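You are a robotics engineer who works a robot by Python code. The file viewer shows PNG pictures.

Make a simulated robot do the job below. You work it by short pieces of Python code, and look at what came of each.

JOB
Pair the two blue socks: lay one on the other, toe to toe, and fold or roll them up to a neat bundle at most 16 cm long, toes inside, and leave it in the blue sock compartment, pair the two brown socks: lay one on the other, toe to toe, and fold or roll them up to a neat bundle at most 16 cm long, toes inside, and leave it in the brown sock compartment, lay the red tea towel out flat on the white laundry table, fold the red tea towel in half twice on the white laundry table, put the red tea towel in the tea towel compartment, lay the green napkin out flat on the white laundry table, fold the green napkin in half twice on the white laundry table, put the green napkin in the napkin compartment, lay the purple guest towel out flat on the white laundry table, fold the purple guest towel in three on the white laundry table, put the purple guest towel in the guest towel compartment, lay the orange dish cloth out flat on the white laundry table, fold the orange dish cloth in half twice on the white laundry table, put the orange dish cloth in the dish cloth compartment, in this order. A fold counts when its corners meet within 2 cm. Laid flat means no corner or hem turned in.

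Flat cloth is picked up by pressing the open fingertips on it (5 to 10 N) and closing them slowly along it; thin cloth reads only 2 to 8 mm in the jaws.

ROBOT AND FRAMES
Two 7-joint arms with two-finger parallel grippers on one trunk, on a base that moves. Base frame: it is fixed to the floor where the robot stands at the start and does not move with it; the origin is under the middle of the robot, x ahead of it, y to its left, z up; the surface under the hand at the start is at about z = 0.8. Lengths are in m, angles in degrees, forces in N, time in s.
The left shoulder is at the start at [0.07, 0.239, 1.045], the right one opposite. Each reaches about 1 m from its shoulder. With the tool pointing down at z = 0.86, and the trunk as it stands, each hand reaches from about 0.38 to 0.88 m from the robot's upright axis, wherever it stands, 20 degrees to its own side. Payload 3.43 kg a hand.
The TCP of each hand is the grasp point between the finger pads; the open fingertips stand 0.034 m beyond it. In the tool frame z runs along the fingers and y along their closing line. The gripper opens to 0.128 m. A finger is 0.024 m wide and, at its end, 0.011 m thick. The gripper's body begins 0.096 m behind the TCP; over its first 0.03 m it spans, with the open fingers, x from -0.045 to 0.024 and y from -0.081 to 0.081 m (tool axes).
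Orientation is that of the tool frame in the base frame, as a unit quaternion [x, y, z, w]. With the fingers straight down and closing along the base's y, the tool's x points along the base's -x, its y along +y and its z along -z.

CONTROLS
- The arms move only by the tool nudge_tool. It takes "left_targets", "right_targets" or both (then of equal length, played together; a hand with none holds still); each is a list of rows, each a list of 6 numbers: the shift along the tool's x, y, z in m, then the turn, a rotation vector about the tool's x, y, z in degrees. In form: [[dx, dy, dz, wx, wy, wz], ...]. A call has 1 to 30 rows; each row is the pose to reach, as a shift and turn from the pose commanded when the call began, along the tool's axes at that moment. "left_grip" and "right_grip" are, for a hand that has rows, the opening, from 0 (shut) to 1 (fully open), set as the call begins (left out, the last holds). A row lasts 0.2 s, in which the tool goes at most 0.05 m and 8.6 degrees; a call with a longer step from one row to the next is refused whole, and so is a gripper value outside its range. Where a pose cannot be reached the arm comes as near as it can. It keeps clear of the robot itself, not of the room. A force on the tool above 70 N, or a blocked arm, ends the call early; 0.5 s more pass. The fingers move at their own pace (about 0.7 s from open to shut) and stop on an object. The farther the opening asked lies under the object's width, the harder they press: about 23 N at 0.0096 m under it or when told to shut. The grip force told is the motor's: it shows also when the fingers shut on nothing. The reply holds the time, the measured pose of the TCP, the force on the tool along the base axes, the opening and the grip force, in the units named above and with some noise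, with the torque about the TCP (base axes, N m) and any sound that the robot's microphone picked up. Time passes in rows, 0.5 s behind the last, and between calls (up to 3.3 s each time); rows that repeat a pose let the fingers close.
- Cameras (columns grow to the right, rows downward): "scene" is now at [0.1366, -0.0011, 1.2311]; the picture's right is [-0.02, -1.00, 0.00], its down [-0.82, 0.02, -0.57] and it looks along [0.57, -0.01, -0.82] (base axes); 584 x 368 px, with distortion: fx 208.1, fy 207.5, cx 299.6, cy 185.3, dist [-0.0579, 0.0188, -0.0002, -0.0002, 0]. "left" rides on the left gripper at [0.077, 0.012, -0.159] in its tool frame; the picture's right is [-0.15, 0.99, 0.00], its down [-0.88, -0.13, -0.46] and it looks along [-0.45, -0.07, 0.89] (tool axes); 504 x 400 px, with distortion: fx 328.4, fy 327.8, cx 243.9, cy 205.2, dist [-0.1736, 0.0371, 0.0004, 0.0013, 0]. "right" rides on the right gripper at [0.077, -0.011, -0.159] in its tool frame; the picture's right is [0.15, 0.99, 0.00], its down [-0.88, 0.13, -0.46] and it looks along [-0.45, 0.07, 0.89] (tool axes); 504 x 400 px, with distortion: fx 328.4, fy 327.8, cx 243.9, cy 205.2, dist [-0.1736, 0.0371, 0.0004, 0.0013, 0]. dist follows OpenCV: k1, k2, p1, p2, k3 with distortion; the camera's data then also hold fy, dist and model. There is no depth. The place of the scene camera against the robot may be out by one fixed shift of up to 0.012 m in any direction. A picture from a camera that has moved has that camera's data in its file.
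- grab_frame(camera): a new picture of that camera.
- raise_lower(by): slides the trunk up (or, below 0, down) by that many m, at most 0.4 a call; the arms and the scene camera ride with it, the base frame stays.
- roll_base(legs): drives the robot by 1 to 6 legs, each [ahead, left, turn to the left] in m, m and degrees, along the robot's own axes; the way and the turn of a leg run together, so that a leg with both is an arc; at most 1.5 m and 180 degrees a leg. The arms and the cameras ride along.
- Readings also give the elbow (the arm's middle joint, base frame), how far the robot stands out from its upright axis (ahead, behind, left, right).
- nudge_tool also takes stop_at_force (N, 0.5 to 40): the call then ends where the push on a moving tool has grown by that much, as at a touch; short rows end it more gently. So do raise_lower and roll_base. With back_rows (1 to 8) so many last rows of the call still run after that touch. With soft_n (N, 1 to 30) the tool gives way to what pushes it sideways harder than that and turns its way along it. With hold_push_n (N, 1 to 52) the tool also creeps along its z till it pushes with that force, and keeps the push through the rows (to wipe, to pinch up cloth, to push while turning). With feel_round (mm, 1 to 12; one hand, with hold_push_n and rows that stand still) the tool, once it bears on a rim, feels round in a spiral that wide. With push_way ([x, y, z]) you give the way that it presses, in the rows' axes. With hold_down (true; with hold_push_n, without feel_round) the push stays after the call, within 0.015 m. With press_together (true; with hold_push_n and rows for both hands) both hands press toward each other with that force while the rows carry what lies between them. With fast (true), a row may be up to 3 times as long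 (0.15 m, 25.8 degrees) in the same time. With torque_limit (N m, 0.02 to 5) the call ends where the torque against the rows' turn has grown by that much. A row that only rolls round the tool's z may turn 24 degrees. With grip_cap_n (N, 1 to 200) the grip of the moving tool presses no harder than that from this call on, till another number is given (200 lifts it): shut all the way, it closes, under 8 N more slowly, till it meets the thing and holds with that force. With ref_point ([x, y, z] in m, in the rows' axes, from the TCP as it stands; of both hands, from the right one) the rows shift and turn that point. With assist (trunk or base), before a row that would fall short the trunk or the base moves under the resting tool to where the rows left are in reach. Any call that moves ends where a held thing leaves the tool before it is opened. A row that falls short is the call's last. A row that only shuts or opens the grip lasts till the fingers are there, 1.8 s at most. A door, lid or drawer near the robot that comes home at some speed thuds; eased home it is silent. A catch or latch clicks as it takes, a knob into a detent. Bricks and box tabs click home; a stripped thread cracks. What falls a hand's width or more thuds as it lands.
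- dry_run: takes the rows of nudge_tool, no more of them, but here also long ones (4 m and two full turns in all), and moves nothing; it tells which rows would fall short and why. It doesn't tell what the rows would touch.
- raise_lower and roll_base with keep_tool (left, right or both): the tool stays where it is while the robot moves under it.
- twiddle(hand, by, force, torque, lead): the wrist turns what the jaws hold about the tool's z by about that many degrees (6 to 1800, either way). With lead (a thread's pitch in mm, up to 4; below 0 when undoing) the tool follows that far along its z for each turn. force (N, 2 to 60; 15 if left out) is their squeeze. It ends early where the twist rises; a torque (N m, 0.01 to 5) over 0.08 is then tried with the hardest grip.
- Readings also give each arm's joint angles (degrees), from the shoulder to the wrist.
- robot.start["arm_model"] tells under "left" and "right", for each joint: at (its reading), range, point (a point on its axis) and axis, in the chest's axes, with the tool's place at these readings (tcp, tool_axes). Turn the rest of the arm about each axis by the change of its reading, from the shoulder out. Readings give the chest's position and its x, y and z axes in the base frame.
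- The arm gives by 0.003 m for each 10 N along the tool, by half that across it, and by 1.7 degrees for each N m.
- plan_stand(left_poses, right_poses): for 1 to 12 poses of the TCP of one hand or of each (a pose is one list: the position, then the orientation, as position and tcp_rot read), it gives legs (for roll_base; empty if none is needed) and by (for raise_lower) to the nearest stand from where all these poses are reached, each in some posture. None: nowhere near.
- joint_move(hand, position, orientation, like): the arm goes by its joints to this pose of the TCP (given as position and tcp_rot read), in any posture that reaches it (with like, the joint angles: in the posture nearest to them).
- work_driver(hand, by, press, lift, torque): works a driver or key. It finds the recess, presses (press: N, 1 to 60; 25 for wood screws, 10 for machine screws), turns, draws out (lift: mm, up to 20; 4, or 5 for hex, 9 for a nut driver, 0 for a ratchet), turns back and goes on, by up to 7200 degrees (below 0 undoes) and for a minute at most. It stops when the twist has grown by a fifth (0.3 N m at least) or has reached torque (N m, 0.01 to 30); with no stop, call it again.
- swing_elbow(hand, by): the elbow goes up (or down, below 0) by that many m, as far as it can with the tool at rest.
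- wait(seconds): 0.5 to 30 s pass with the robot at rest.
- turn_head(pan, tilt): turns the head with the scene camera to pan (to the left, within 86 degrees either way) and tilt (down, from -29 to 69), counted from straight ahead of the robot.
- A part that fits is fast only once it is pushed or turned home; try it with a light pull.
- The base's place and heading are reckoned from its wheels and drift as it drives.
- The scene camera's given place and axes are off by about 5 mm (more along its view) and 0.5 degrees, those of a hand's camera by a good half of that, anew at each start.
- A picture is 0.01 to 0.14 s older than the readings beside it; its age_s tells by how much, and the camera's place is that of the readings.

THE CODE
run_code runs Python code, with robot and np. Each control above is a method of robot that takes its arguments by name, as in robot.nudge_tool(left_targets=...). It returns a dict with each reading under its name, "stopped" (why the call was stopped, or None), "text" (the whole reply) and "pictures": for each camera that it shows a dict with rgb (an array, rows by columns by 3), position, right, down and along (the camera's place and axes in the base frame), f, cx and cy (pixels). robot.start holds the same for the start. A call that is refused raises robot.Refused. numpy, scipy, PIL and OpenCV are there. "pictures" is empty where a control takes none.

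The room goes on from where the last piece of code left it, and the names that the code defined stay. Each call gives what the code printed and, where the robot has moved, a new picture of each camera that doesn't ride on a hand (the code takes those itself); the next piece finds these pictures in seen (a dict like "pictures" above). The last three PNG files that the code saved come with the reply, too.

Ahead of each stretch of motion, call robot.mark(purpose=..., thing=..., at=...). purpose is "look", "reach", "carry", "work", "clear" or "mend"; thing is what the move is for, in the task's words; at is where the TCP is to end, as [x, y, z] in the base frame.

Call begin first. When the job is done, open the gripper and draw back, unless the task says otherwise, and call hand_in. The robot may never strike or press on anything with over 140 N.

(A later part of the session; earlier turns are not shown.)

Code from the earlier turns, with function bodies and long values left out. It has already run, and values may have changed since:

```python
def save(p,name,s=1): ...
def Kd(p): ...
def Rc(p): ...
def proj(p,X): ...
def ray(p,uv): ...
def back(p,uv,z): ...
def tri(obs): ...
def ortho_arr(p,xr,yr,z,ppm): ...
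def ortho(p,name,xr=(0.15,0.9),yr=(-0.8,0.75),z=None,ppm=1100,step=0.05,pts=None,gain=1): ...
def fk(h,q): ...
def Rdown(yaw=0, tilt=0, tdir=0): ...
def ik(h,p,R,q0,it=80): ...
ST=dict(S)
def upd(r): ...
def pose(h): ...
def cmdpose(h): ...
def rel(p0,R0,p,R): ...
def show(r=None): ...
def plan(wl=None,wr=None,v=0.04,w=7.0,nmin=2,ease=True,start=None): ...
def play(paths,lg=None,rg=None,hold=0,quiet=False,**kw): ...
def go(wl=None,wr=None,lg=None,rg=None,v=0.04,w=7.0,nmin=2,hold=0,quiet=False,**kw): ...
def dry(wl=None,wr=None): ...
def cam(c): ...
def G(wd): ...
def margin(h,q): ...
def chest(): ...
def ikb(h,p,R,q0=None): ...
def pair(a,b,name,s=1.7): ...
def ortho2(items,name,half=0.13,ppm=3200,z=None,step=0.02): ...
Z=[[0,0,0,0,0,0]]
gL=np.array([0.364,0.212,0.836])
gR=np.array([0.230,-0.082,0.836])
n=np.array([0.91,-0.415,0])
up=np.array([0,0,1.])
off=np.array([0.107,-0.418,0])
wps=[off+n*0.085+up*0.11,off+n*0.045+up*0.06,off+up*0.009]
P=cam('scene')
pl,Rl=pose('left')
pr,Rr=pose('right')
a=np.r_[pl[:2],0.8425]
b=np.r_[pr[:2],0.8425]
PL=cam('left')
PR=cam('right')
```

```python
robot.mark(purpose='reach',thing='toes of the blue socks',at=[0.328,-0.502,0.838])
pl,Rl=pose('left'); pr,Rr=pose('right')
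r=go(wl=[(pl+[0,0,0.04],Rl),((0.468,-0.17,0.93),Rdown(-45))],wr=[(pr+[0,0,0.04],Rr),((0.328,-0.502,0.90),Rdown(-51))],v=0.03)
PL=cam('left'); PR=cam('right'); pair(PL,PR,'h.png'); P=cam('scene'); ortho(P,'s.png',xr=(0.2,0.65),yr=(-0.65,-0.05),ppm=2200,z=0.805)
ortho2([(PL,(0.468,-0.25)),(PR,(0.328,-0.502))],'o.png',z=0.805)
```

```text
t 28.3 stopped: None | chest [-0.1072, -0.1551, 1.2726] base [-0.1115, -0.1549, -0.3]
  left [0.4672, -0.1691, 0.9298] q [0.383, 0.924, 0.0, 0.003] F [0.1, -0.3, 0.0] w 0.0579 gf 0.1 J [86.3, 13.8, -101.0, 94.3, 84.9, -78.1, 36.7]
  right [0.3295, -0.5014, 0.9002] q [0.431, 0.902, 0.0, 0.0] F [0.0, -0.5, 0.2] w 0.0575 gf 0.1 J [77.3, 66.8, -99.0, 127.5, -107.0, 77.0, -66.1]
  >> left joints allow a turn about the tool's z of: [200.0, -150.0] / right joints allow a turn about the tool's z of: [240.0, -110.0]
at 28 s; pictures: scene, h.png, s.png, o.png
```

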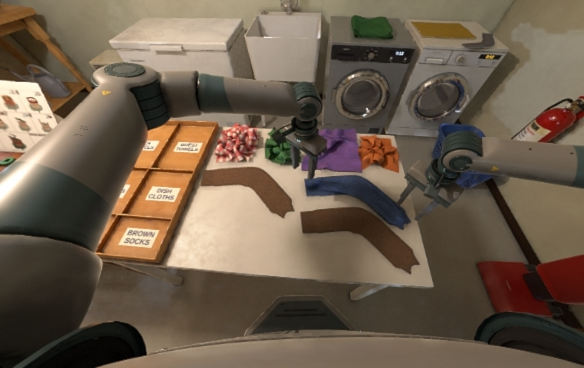

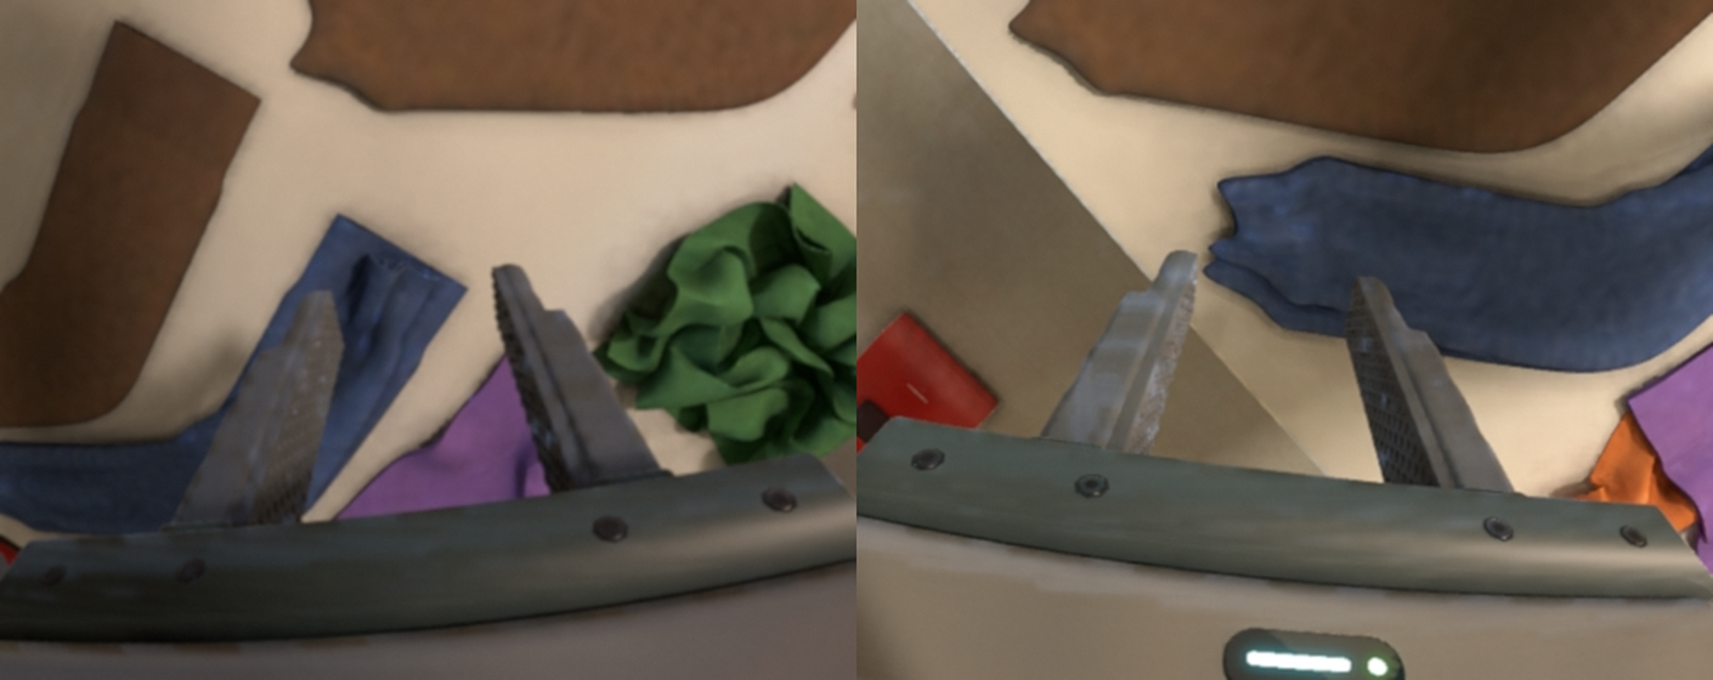

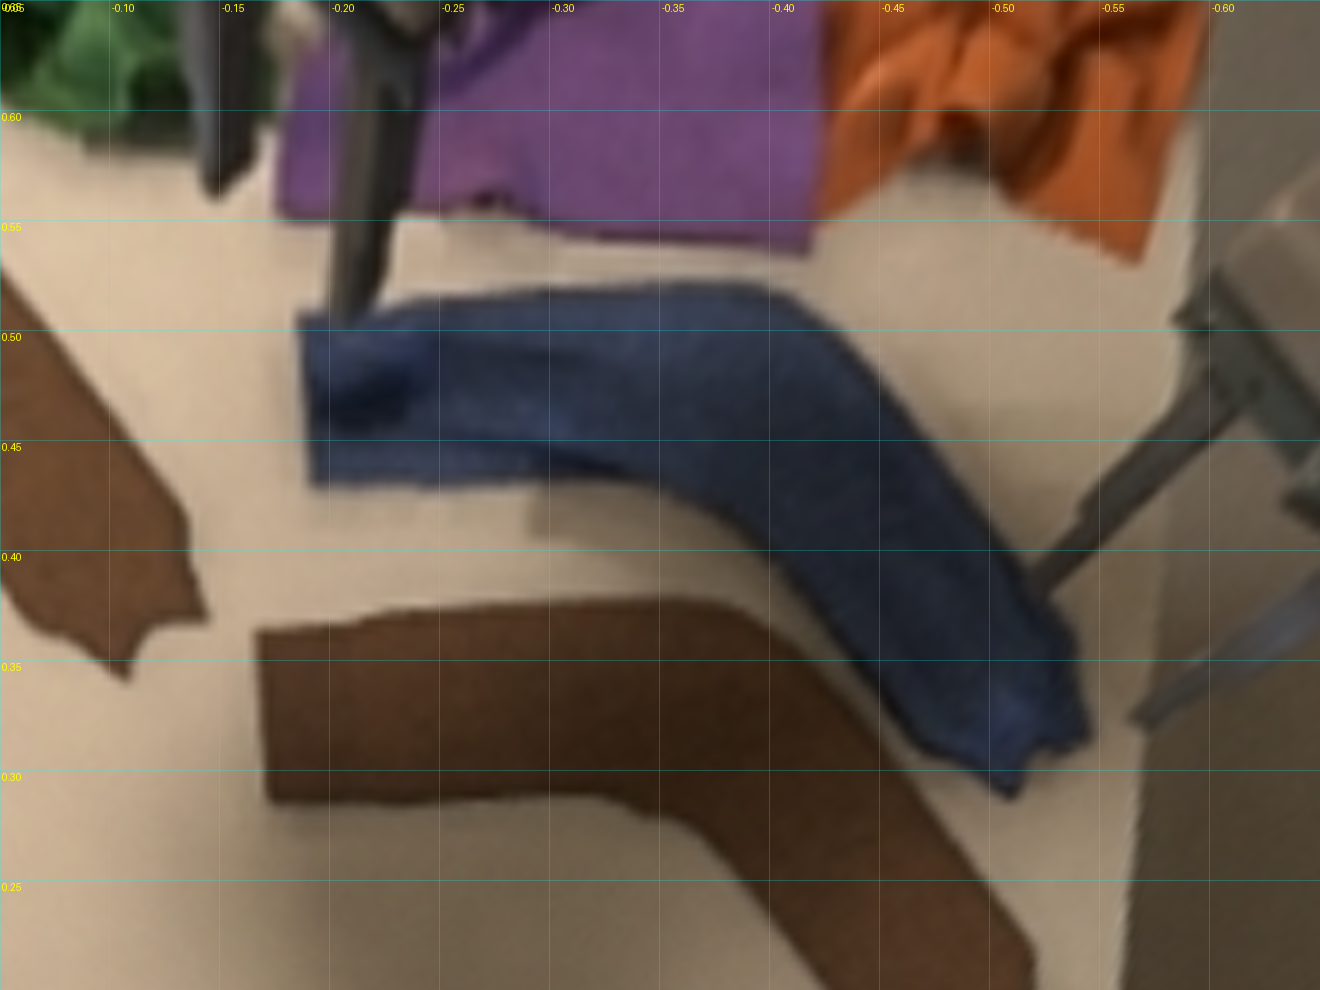

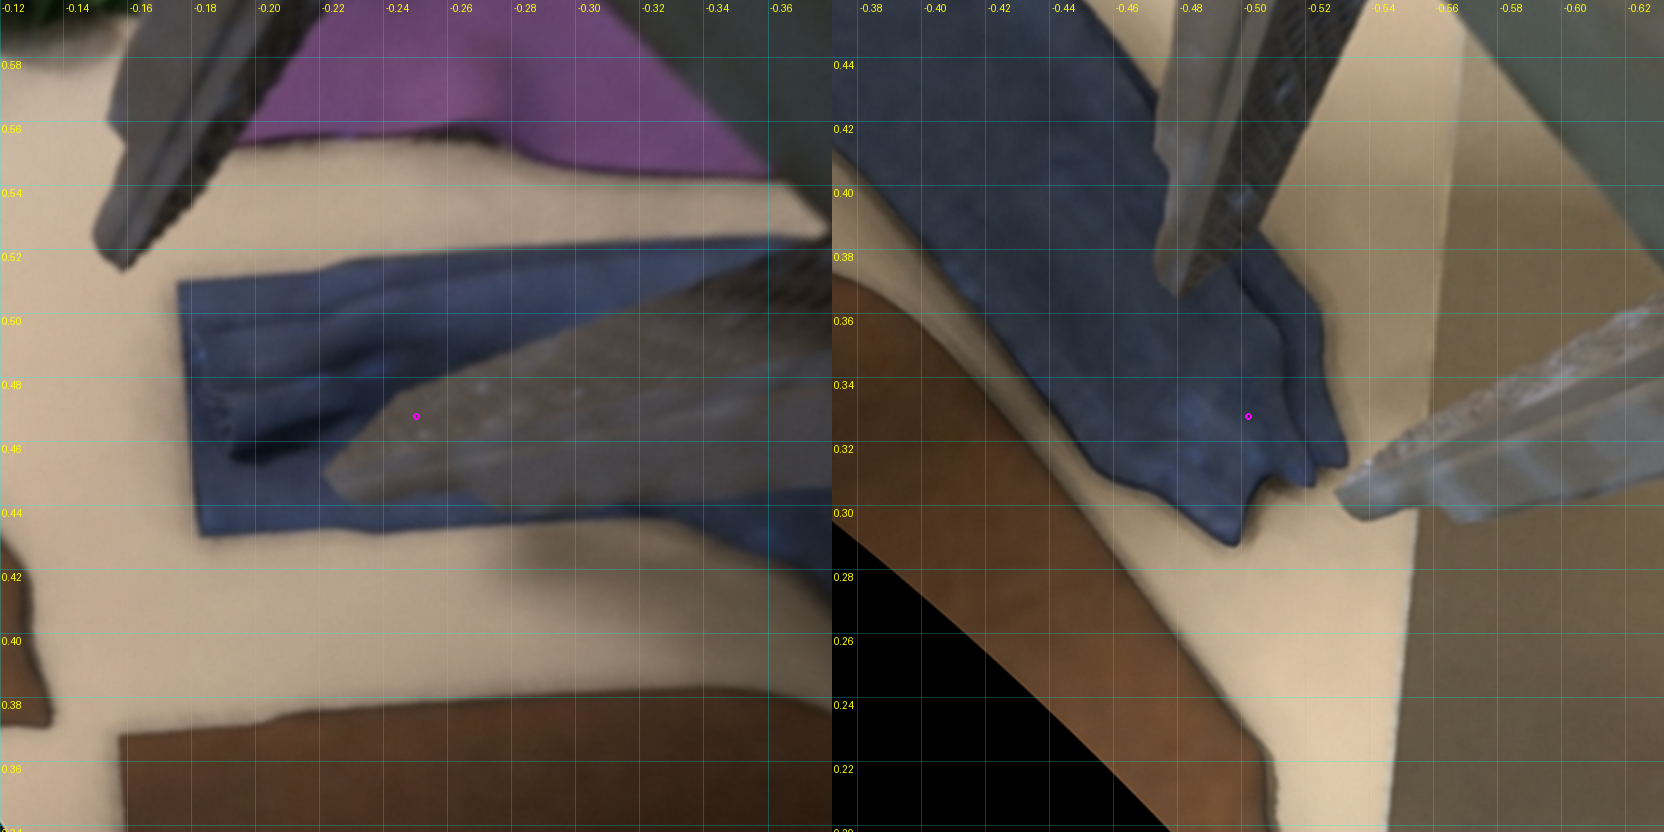

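```python
def pinch(hands,f=7,cap=20,n1=4,n2=5):
    a={h+'_targets':Z*n1 for h in hands}
    r=upd(robot.nudge_tool(hold_push_n=f,**a))
    print('pressed',[(h,ST[h+'_position'],ST[h+'_contact_force']) for h in hands])
    a={h+'_targets':Z*n2 for h in hands}; a.update({h+'_grip':0 for h in hands})
    r=upd(robot.nudge_tool(hold_push_n=f,grip_cap_n=cap,**a)); show(r); return r
r=go(wr=[((0.321,-0.497,0.842),Rdown(-51))],v=0.025,quiet=True)
pinch(['right'])
PR=cam('right'); save(PR,'h.png',2)
```

```text
pressed [('right', [0.32, -0.4957, 0.8379], [-1.0, -1.4, 7.3])]
t 33.3 stopped: None | chest [-0.1067, -0.1542, 1.2724] base [-0.1115, -0.1549, -0.3]
  left [0.4671, -0.1689, 0.9297] q [0.383, 0.924, 0.0, 0.003] F [-0.2, -0.4, 0.1] w 0.0579 gf 0.0 J [86.2, 13.7, -101.0, 94.2, 84.9, -78.2, 36.6]
  right [0.3205, -0.4954, 0.8383] q [0.429, 0.903, 0.001, 0.003] F [1.3, 1.4, 6.5] w 0.0051 gf 23.2 J [70.1, 64.6, -100.9, 124.7, -115.0, 71.8, -64.4]
  >> right joints allow a turn about the tool's z of: [240.0, -110.0]
at 33 s; pictures: scene, h.png
```

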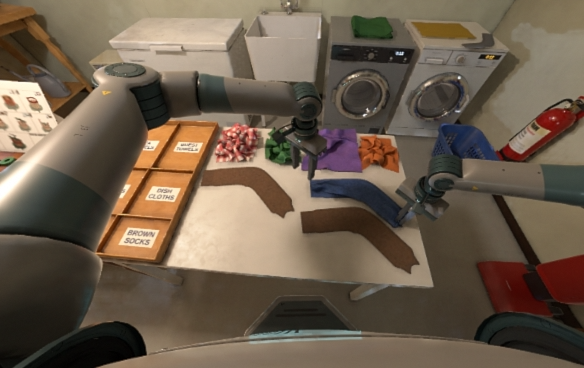

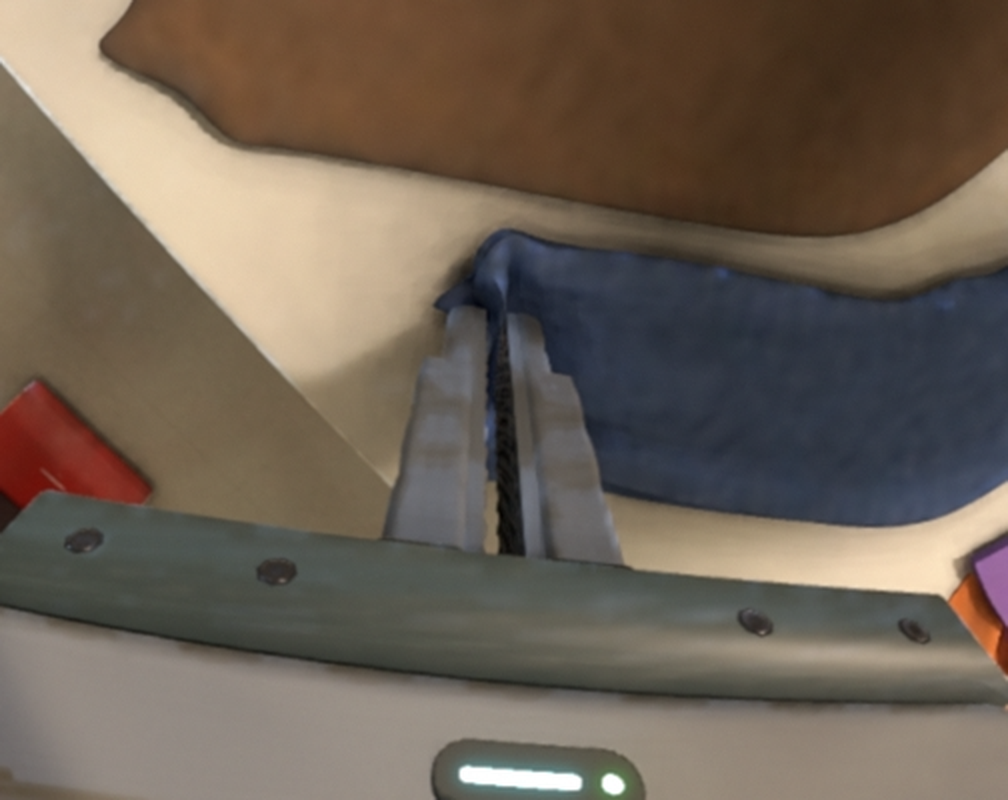

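```python
P=cam('scene'); PL=cam('left'); ortho(P,'s.png',xr=(0.2,0.65),yr=(-0.65,-0.05),ppm=2200,z=0.805)
ortho2([(PL,(0.45,-0.27)),(PR,(0.38,-0.45))],'o.png',z=0.805)
```

```text
at 33 s; pictures: s.png, o.png
```

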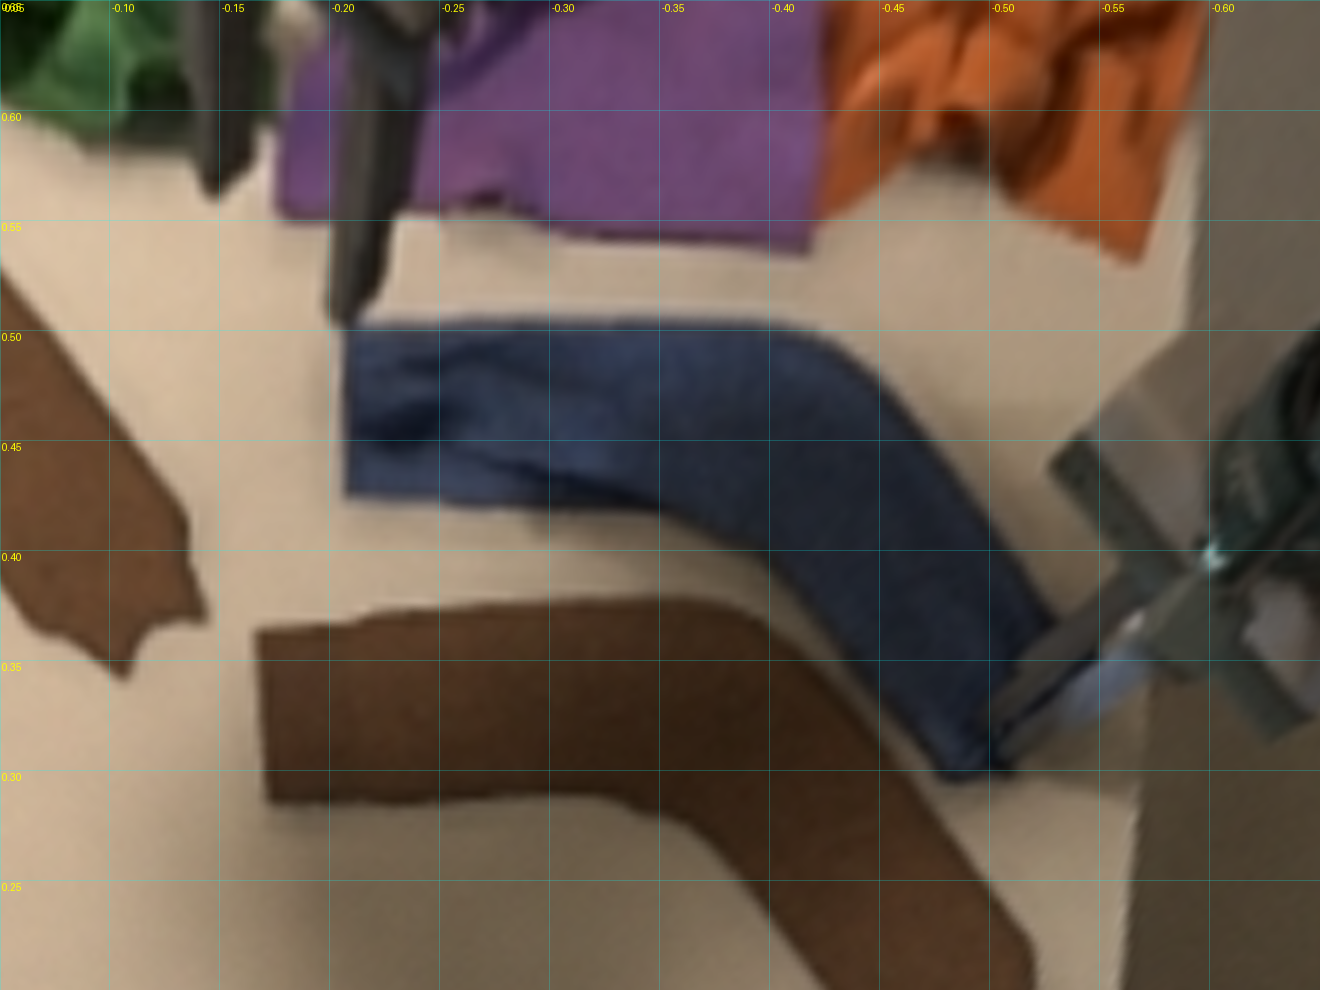

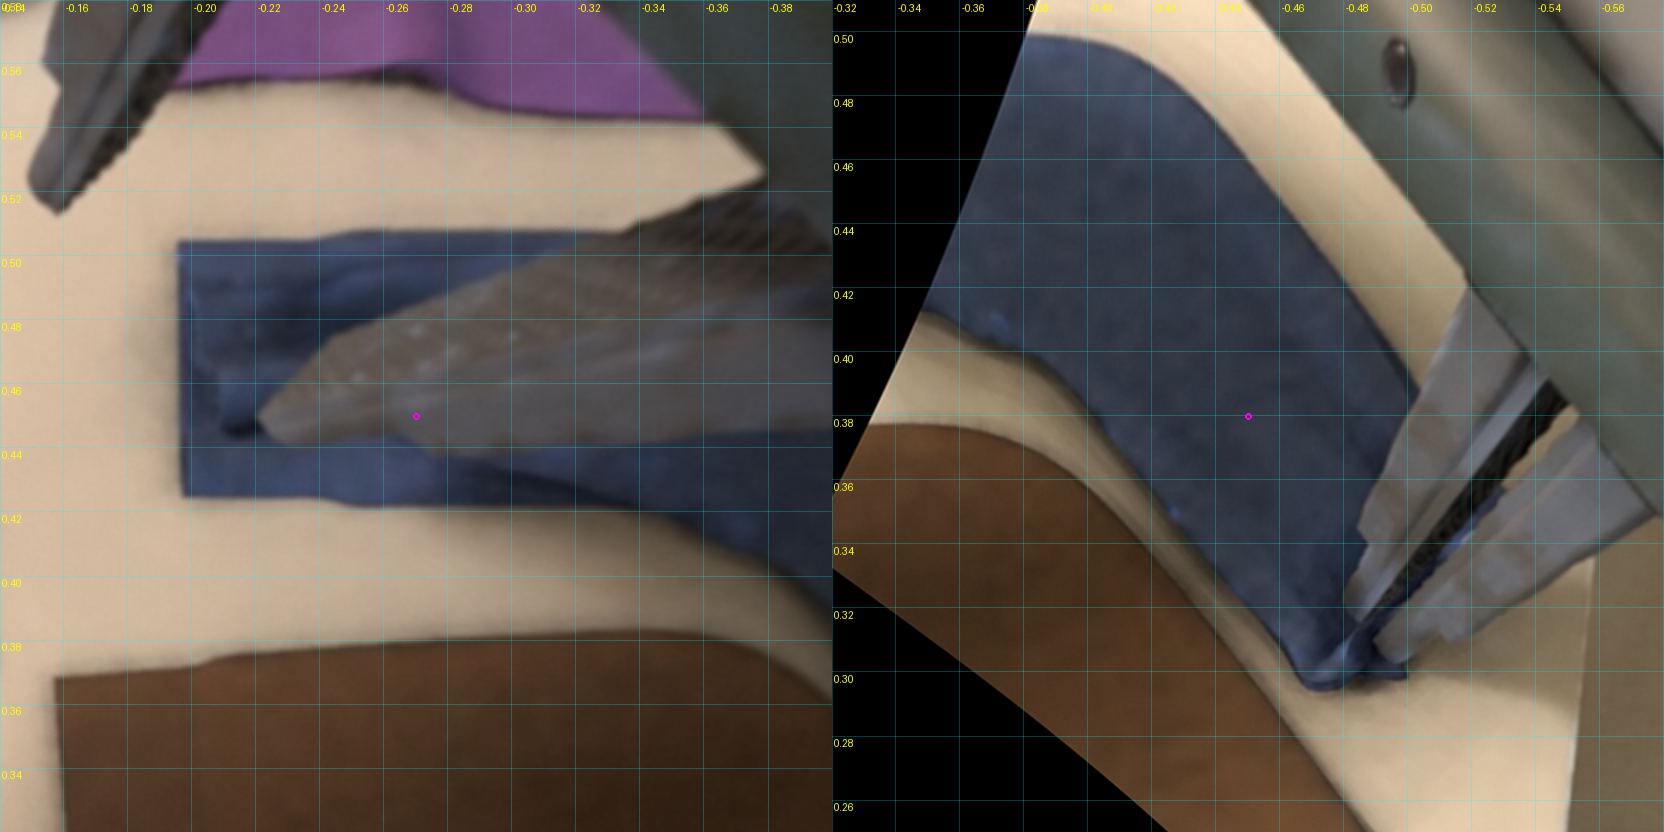

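```python
def T(tip,R): return (np.array(tip,float)-0.034*R[:,2],R)
def tip(h):
    p,R=pose(h); return p+0.034*R[:,2]
robot.mark(purpose='work',thing='fold the blue socks, toes in',at=[0.425,-0.414,0.85])
s=tip('right'); d=np.array([0.79,0.613,0]); az=217.8
W=[T(s+d*0.015+up*0.03,Rdown(-51)),T(s+d*0.055+up*0.06,Rdown(-51,10,az)),T(s+d*0.10+up*0.05,Rdown(-51,22,az)),T(s+d*0.13+up*0.022,Rdown(-51,30,az))]
dry(wr=W)
r=go(wr=W,wl=[((0.468,-0.17+0.01*k,0.93),Rdown(-45+10*k)) for k in(1,2,3,4)],v=0.02)
PR=cam('right'); PL=cam('left'); pair(PL,PR,'h.png'); P=cam('scene'); ortho(P,'s.png',xr=(0.2,0.65),yr=(-0.65,-0.05),ppm=2200,z=0.805)
```

```text
every row is in reach
t 36.1 stopped: None | chest [-0.1067, -0.1544, 1.2716] base [-0.1115, -0.1549, -0.3]
  left [0.4675, -0.1302, 0.9299] q [0.043, 0.999, -0.001, -0.002] F [0.0, -0.9, 0.2] w 0.0579 gf 0.0 J [86.0, 18.7, -100.7, 97.5, 84.4, -78.5, 75.1]
  right [0.4367, -0.4069, 0.8541] q [0.417, 0.87, -0.234, -0.118] F [-0.2, 0.6, 0.9] w 0.0045 gf 23.0 J [76.3, 30.3, -101.2, 85.2, -90.9, 99.8, -72.0]
  >> left joints allow a turn about the tool's z of: [240.0, -100.0] / right joints allow a turn about the tool's z of: [240.0, -90.0]
at 36 s; pictures: scene, h.png, s.png
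```

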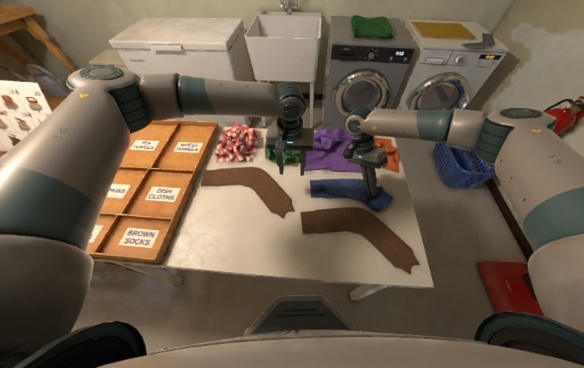

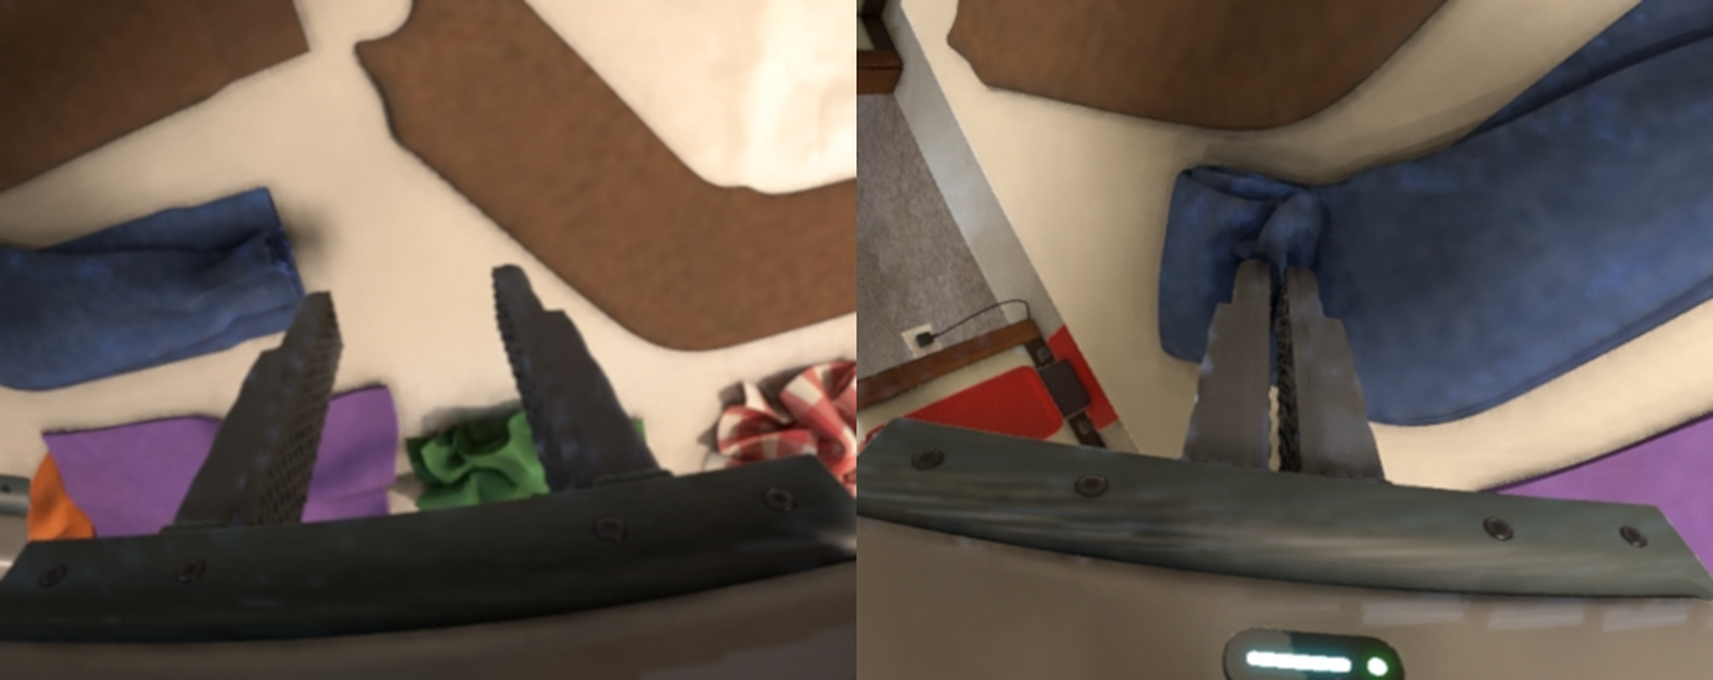

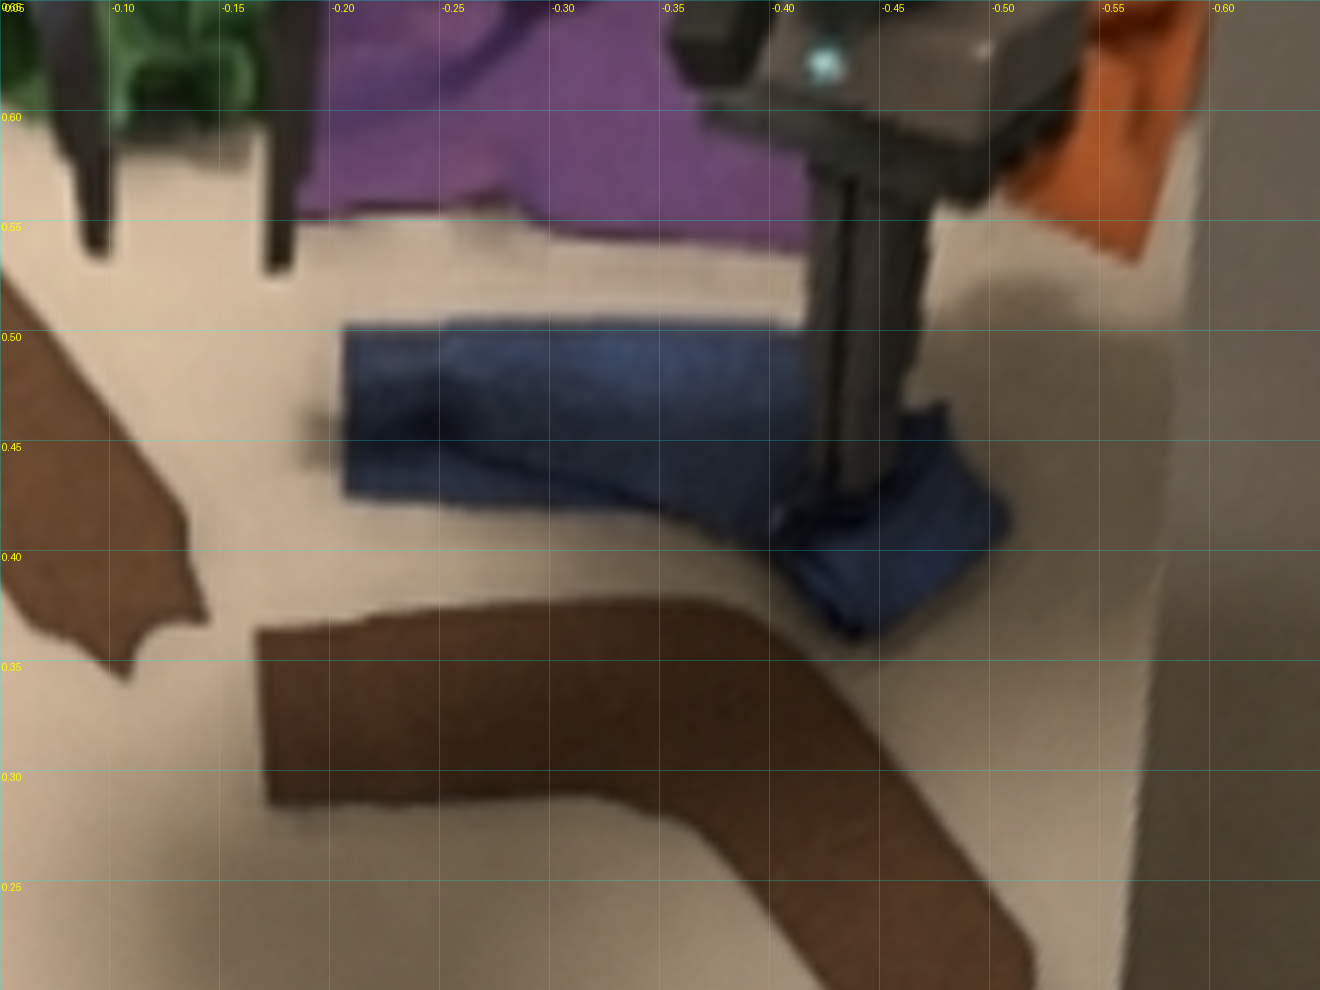

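```python
robot.mark(purpose='clear',thing='blue socks',at=[0.42,-0.43,0.92])
pr,Rr=pose('right')
pth=plan(wr=[(pr-Rr[:,2]*0.035,Rr),((0.41,-0.435,0.925),Rdown(-51))],v=0.02)
pth['right']=[(pr,Rr)]*2+pth['right']
r=play(pth,rg=G(0.03))
PR=cam('right'); save(PR,'h.png',2); ortho2([(PR,(0.42,-0.41))],'o.png',z=0.81)
P=cam('scene'); ortho(P,'s.png',xr=(0.2,0.65),yr=(-0.65,-0.05),ppm=2200,z=0.805)
```

```text
t 38.9 stopped: None | chest [-0.1079, -0.1542, 1.2686] base [-0.1115, -0.1549, -0.3]
  left [0.4677, -0.1305, 0.9298] q [0.043, 0.999, -0.001, -0.002] F [0.1, -0.7, -0.4] w 0.0579 gf 0.1 J [86.3, 18.7, -100.5, 97.5, 84.8, -78.7, 74.9]
  right [0.41, -0.4352, 0.9251] q [0.429, 0.903, 0.001, 0.002] F [-0.1, 1.3, 0.3] w 0.0298 gf 0.1 J [80.3, 53.6, -94.6, 117.0, -101.3, 81.4, -64.9]
  >> right joints allow a turn about the tool's z of: [240.0, -100.0]
at 39 s; pictures: scene, h.png, o.png, s.png
```

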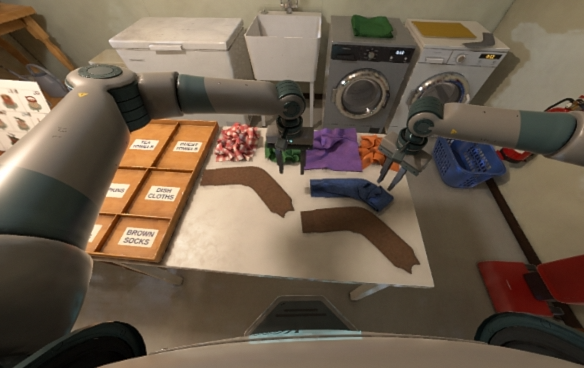

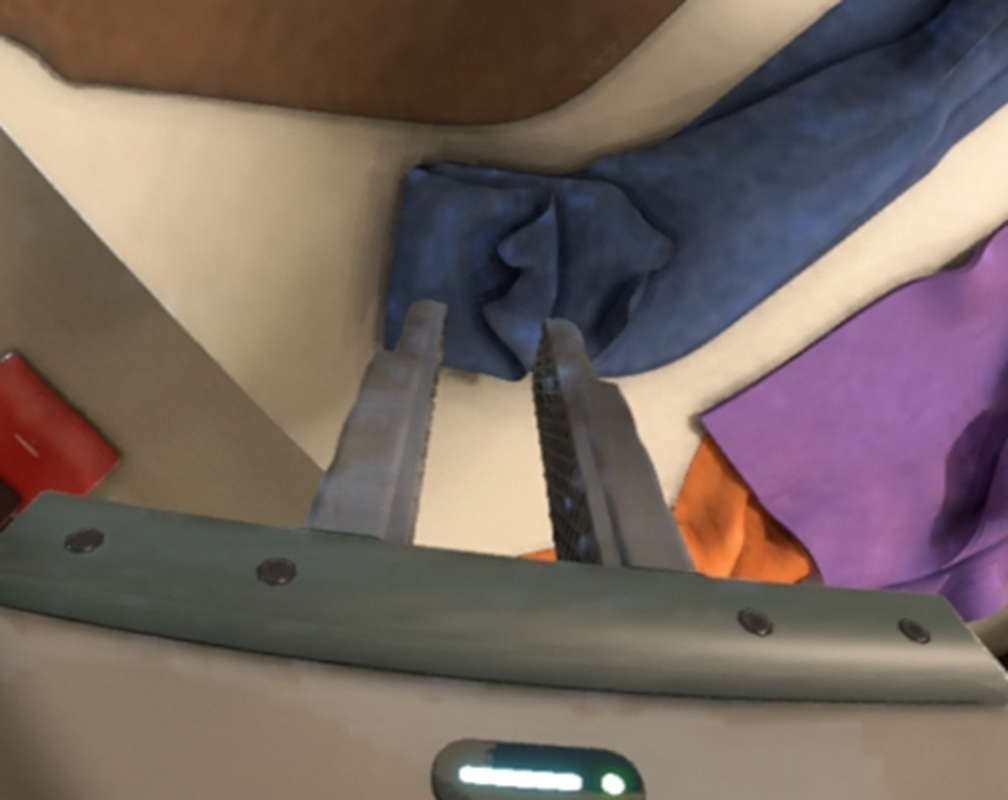

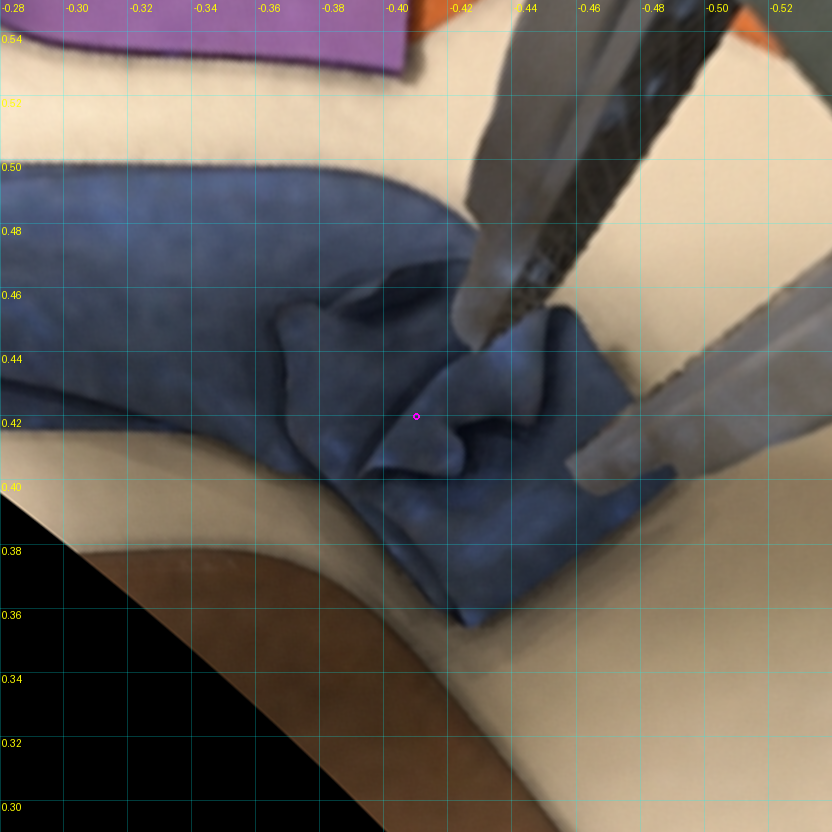

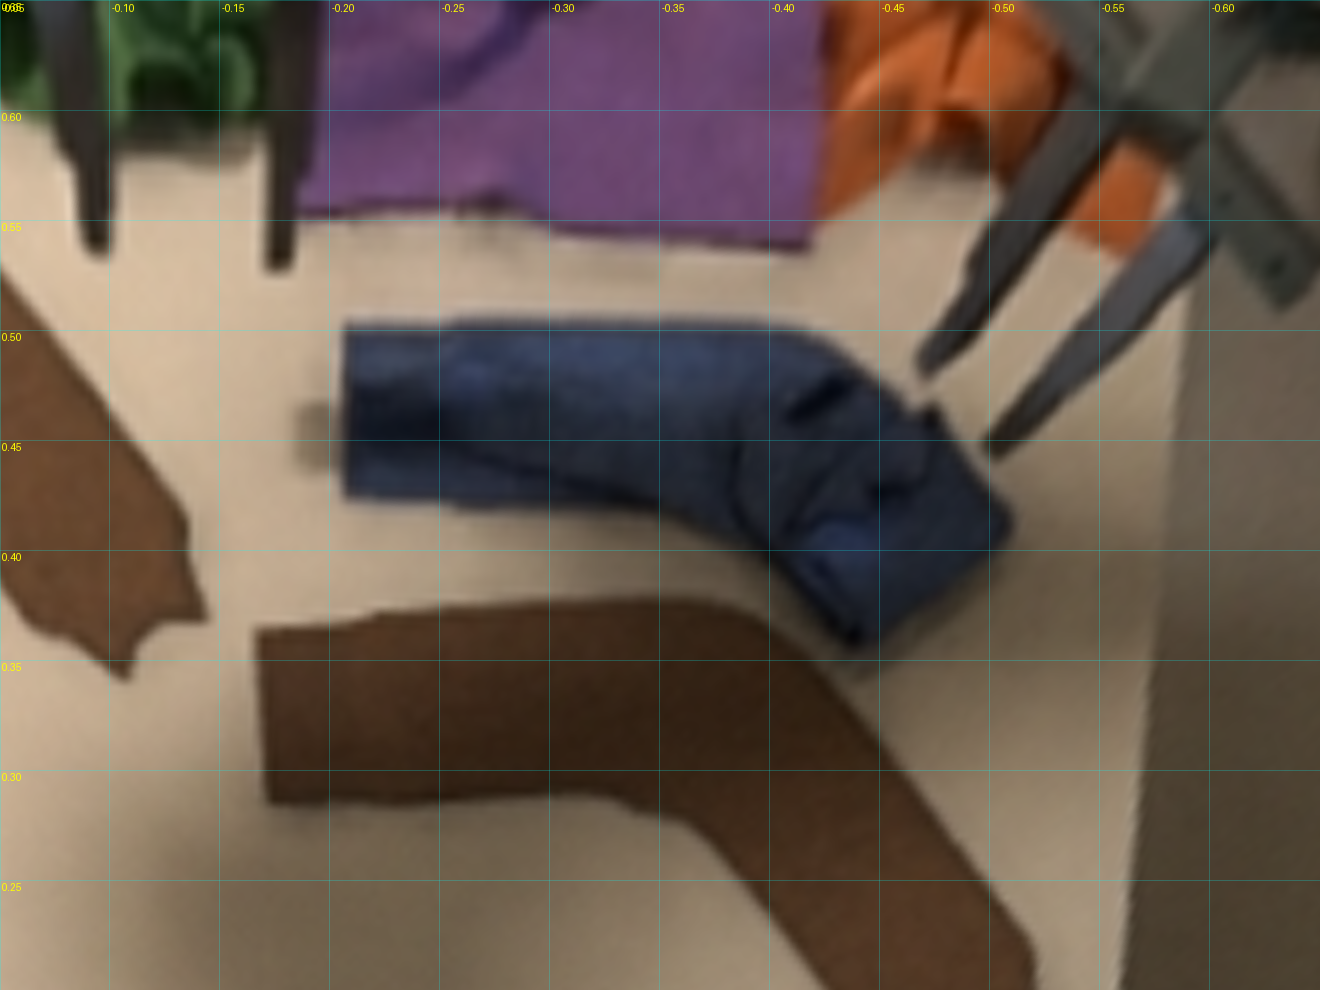

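```python
PR0=PR
robot.mark(purpose='mend',thing='turned-back toe of the blue sock',at=[0.445,-0.41,0.85])
r=go(wr=[T((0.392,-0.450,0.835),Rdown(-51))],rg=0,v=0.02,quiet=True)
PR=cam('right'); pair(PR0,PR,'h.png')
```

```text
at 40 s; pictures: scene, h.png
```

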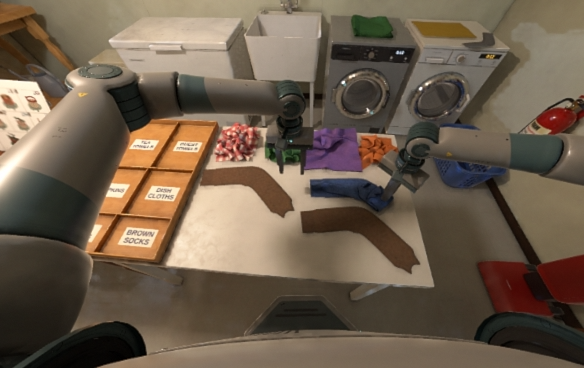

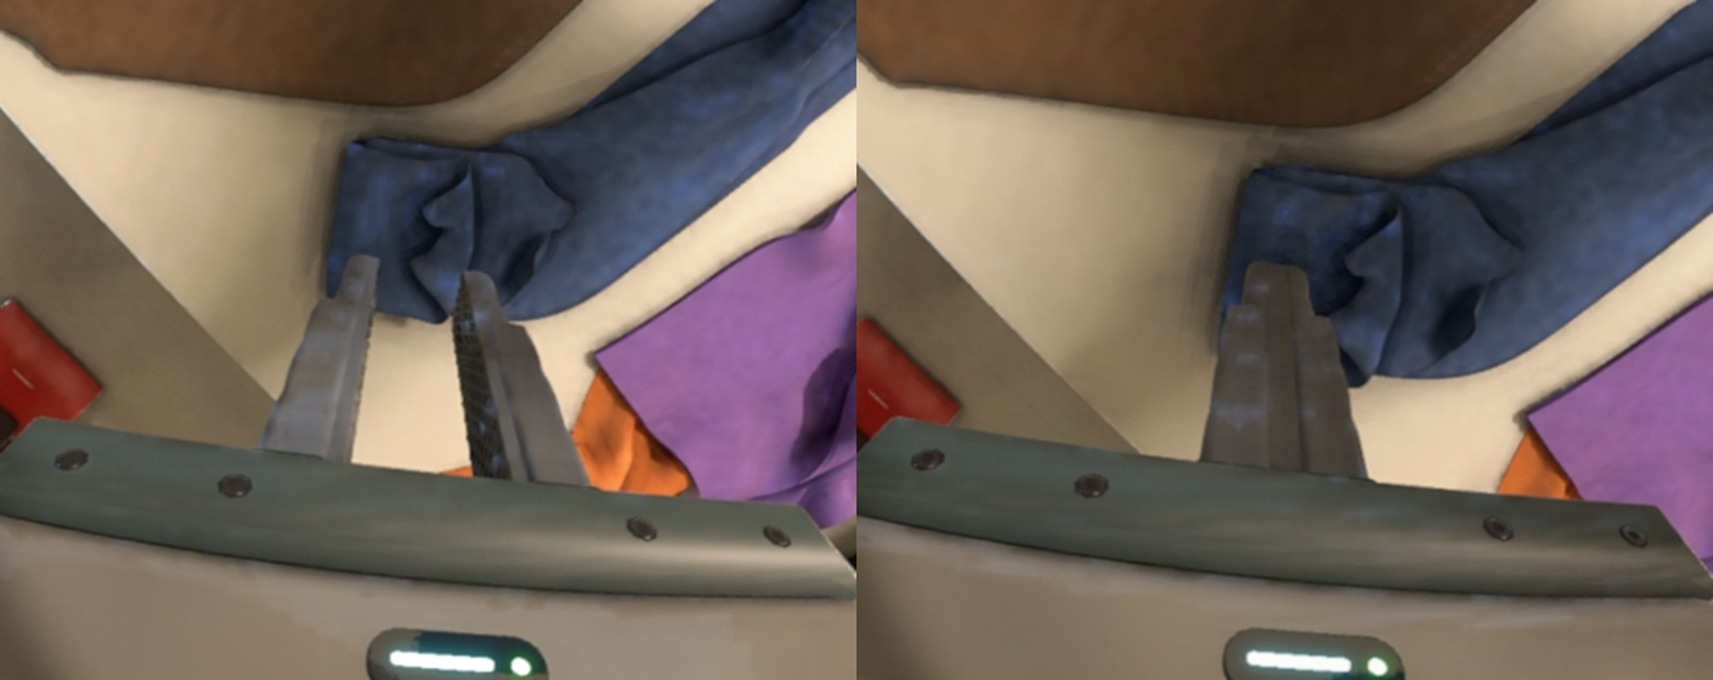

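```python
def two(a,b,ua,ub,s=1.7): return tri([(a,((ua[0]+.5)/s-.5,(ua[1]+.5)/s-.5)),(b,((ub[0]+.5)/s-504-.5,(ub[1]+.5)/s-.5))])
for ua,ub in(((424,211),(1345,260)),((573,208),(1523,250)),((349,144),(1250,172)),((470,163),(1397,196)),((596,353),(1529,411)),((443,322),(1363,386))):
    print(two(PR0,PR,ua,ub))
```

```text
(array([ 0.39929004, -0.42041362,  0.82993319]), [0.0003, 0.0003])
(array([ 0.447429  , -0.36637475,  0.81988164]), [0.0007, 0.0007])
(array([ 0.3544547 , -0.42770399,  0.80616219]), [0.0002, 0.0002])
(array([ 0.401131  , -0.39084101,  0.80432138]), [0.0001, 0.0001])
(array([ 0.53612931, -0.40495062,  0.79631487]), [0.0005, 0.0005])
(array([ 0.44932628, -0.45154063,  0.82440842]), [0.0005, 0.0005])
at 40 s; pictures: none, as the robot has not moved
```

```python
R_=Rdown(-51); s=np.array([0.392,-0.450,0.0])
r=go(wr=[T(s+d*0.005+up*0.819,R_),T(s+d*0.04+up*0.819,R_),T(s+d*0.07+up*0.821,R_),T(s+d*0.07+up*0.86,R_),T(s+d*0.02+up*0.875,R_)],v=0.015)
PR=cam('right'); save(PR,'h.png',2); ortho2([(PR,(0.42,-0.41))],'o.png',z=0.815)
```

```text
t 43.6 stopped: None | chest [-0.1074, -0.1542, 1.2699] base [-0.1115, -0.1549, -0.3]
  left [0.4677, -0.1306, 0.9298] q [0.043, 0.999, -0.001, -0.002] F [-0.8, 0.4, -0.1] w 0.0579 gf 0.1 J [86.2, 18.7, -100.6, 97.5, 84.6, -78.6, 74.9]
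  right [0.4084, -0.4387, 0.906] q [0.432, 0.902, -0.001, 0.002] F [0.2, -0.3, -0.3] w 0.0 gf 8.3 J [77.9, 53.6, -94.6, 116.5, -103.5, 80.5, -64.7]
  >> right joints allow a turn about the tool's z of: [240.0, -100.0]
at 44 s; pictures: scene, h.png, o.png
```

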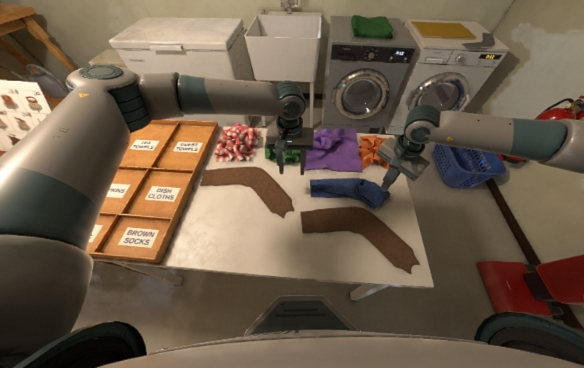

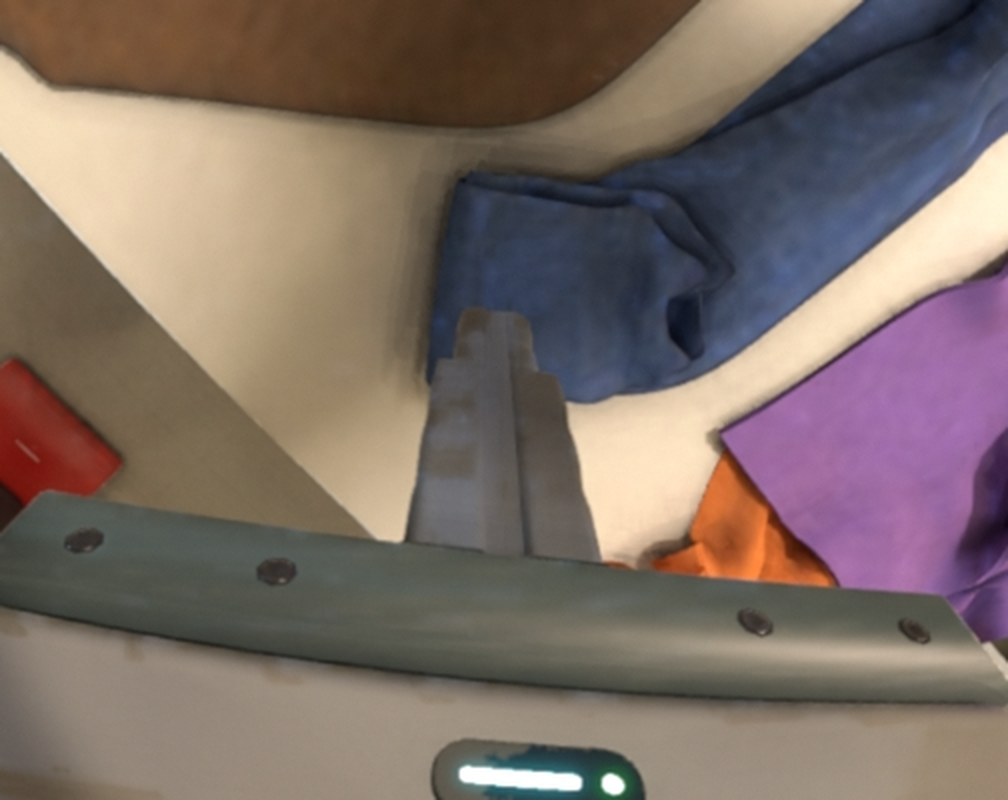

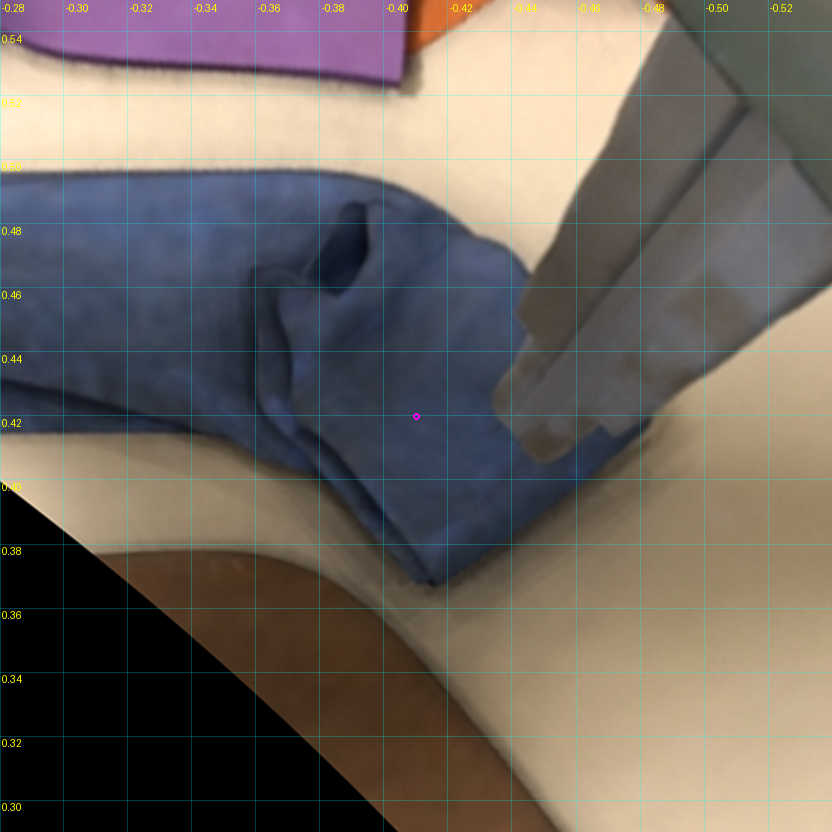

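```python
robot.mark(purpose='reach',thing='folded end of the blue socks',at=[0.407,-0.44,0.843])
R_=Rdown(-52)
r=go(wr=[T((0.406,-0.441,0.85),R_),T((0.406,-0.441,0.813),R_)],wl=[((0.46,-0.05,0.94),Rdown(0)),((0.45,0.03,0.95),Rdown(0))],rg=G(0.04),v=0.025,quiet=True)
pinch(['right'])
PR=cam('right'); save(PR,'h.png',2); P=cam('scene'); ortho(P,'s.png',xr=(0.2,0.65),yr=(-0.65,-0.05),ppm=2200,z=0.805)
```

```text
pressed [('right', [0.405, -0.441, 0.8424], [-0.6, -0.1, 4.0])]
t 49.2 stopped: None | chest [-0.1079, -0.153, 1.268] base [-0.1115, -0.1549, -0.3]
  left [0.4509, 0.0312, 0.9507] q [0.003, 1.0, -0.001, 0.003] F [0.6, 0.2, 0.0] w 0.0579 gf 0.0 J [89.4, 39.8, -102.0, 110.5, 84.7, -78.2, 71.3]
  right [0.4062, -0.4392, 0.8412] q [0.435, 0.9, 0.003, -0.002] F [1.5, 0.8, 6.9] w 0.007 gf 18.4 J [72.8, 52.4, -97.7, 112.3, -108.4, 74.2, -65.4]
  >> right joints allow a turn about the tool's z of: [240.0, -110.0]
at 49 s; pictures: scene, h.png, s.png
```

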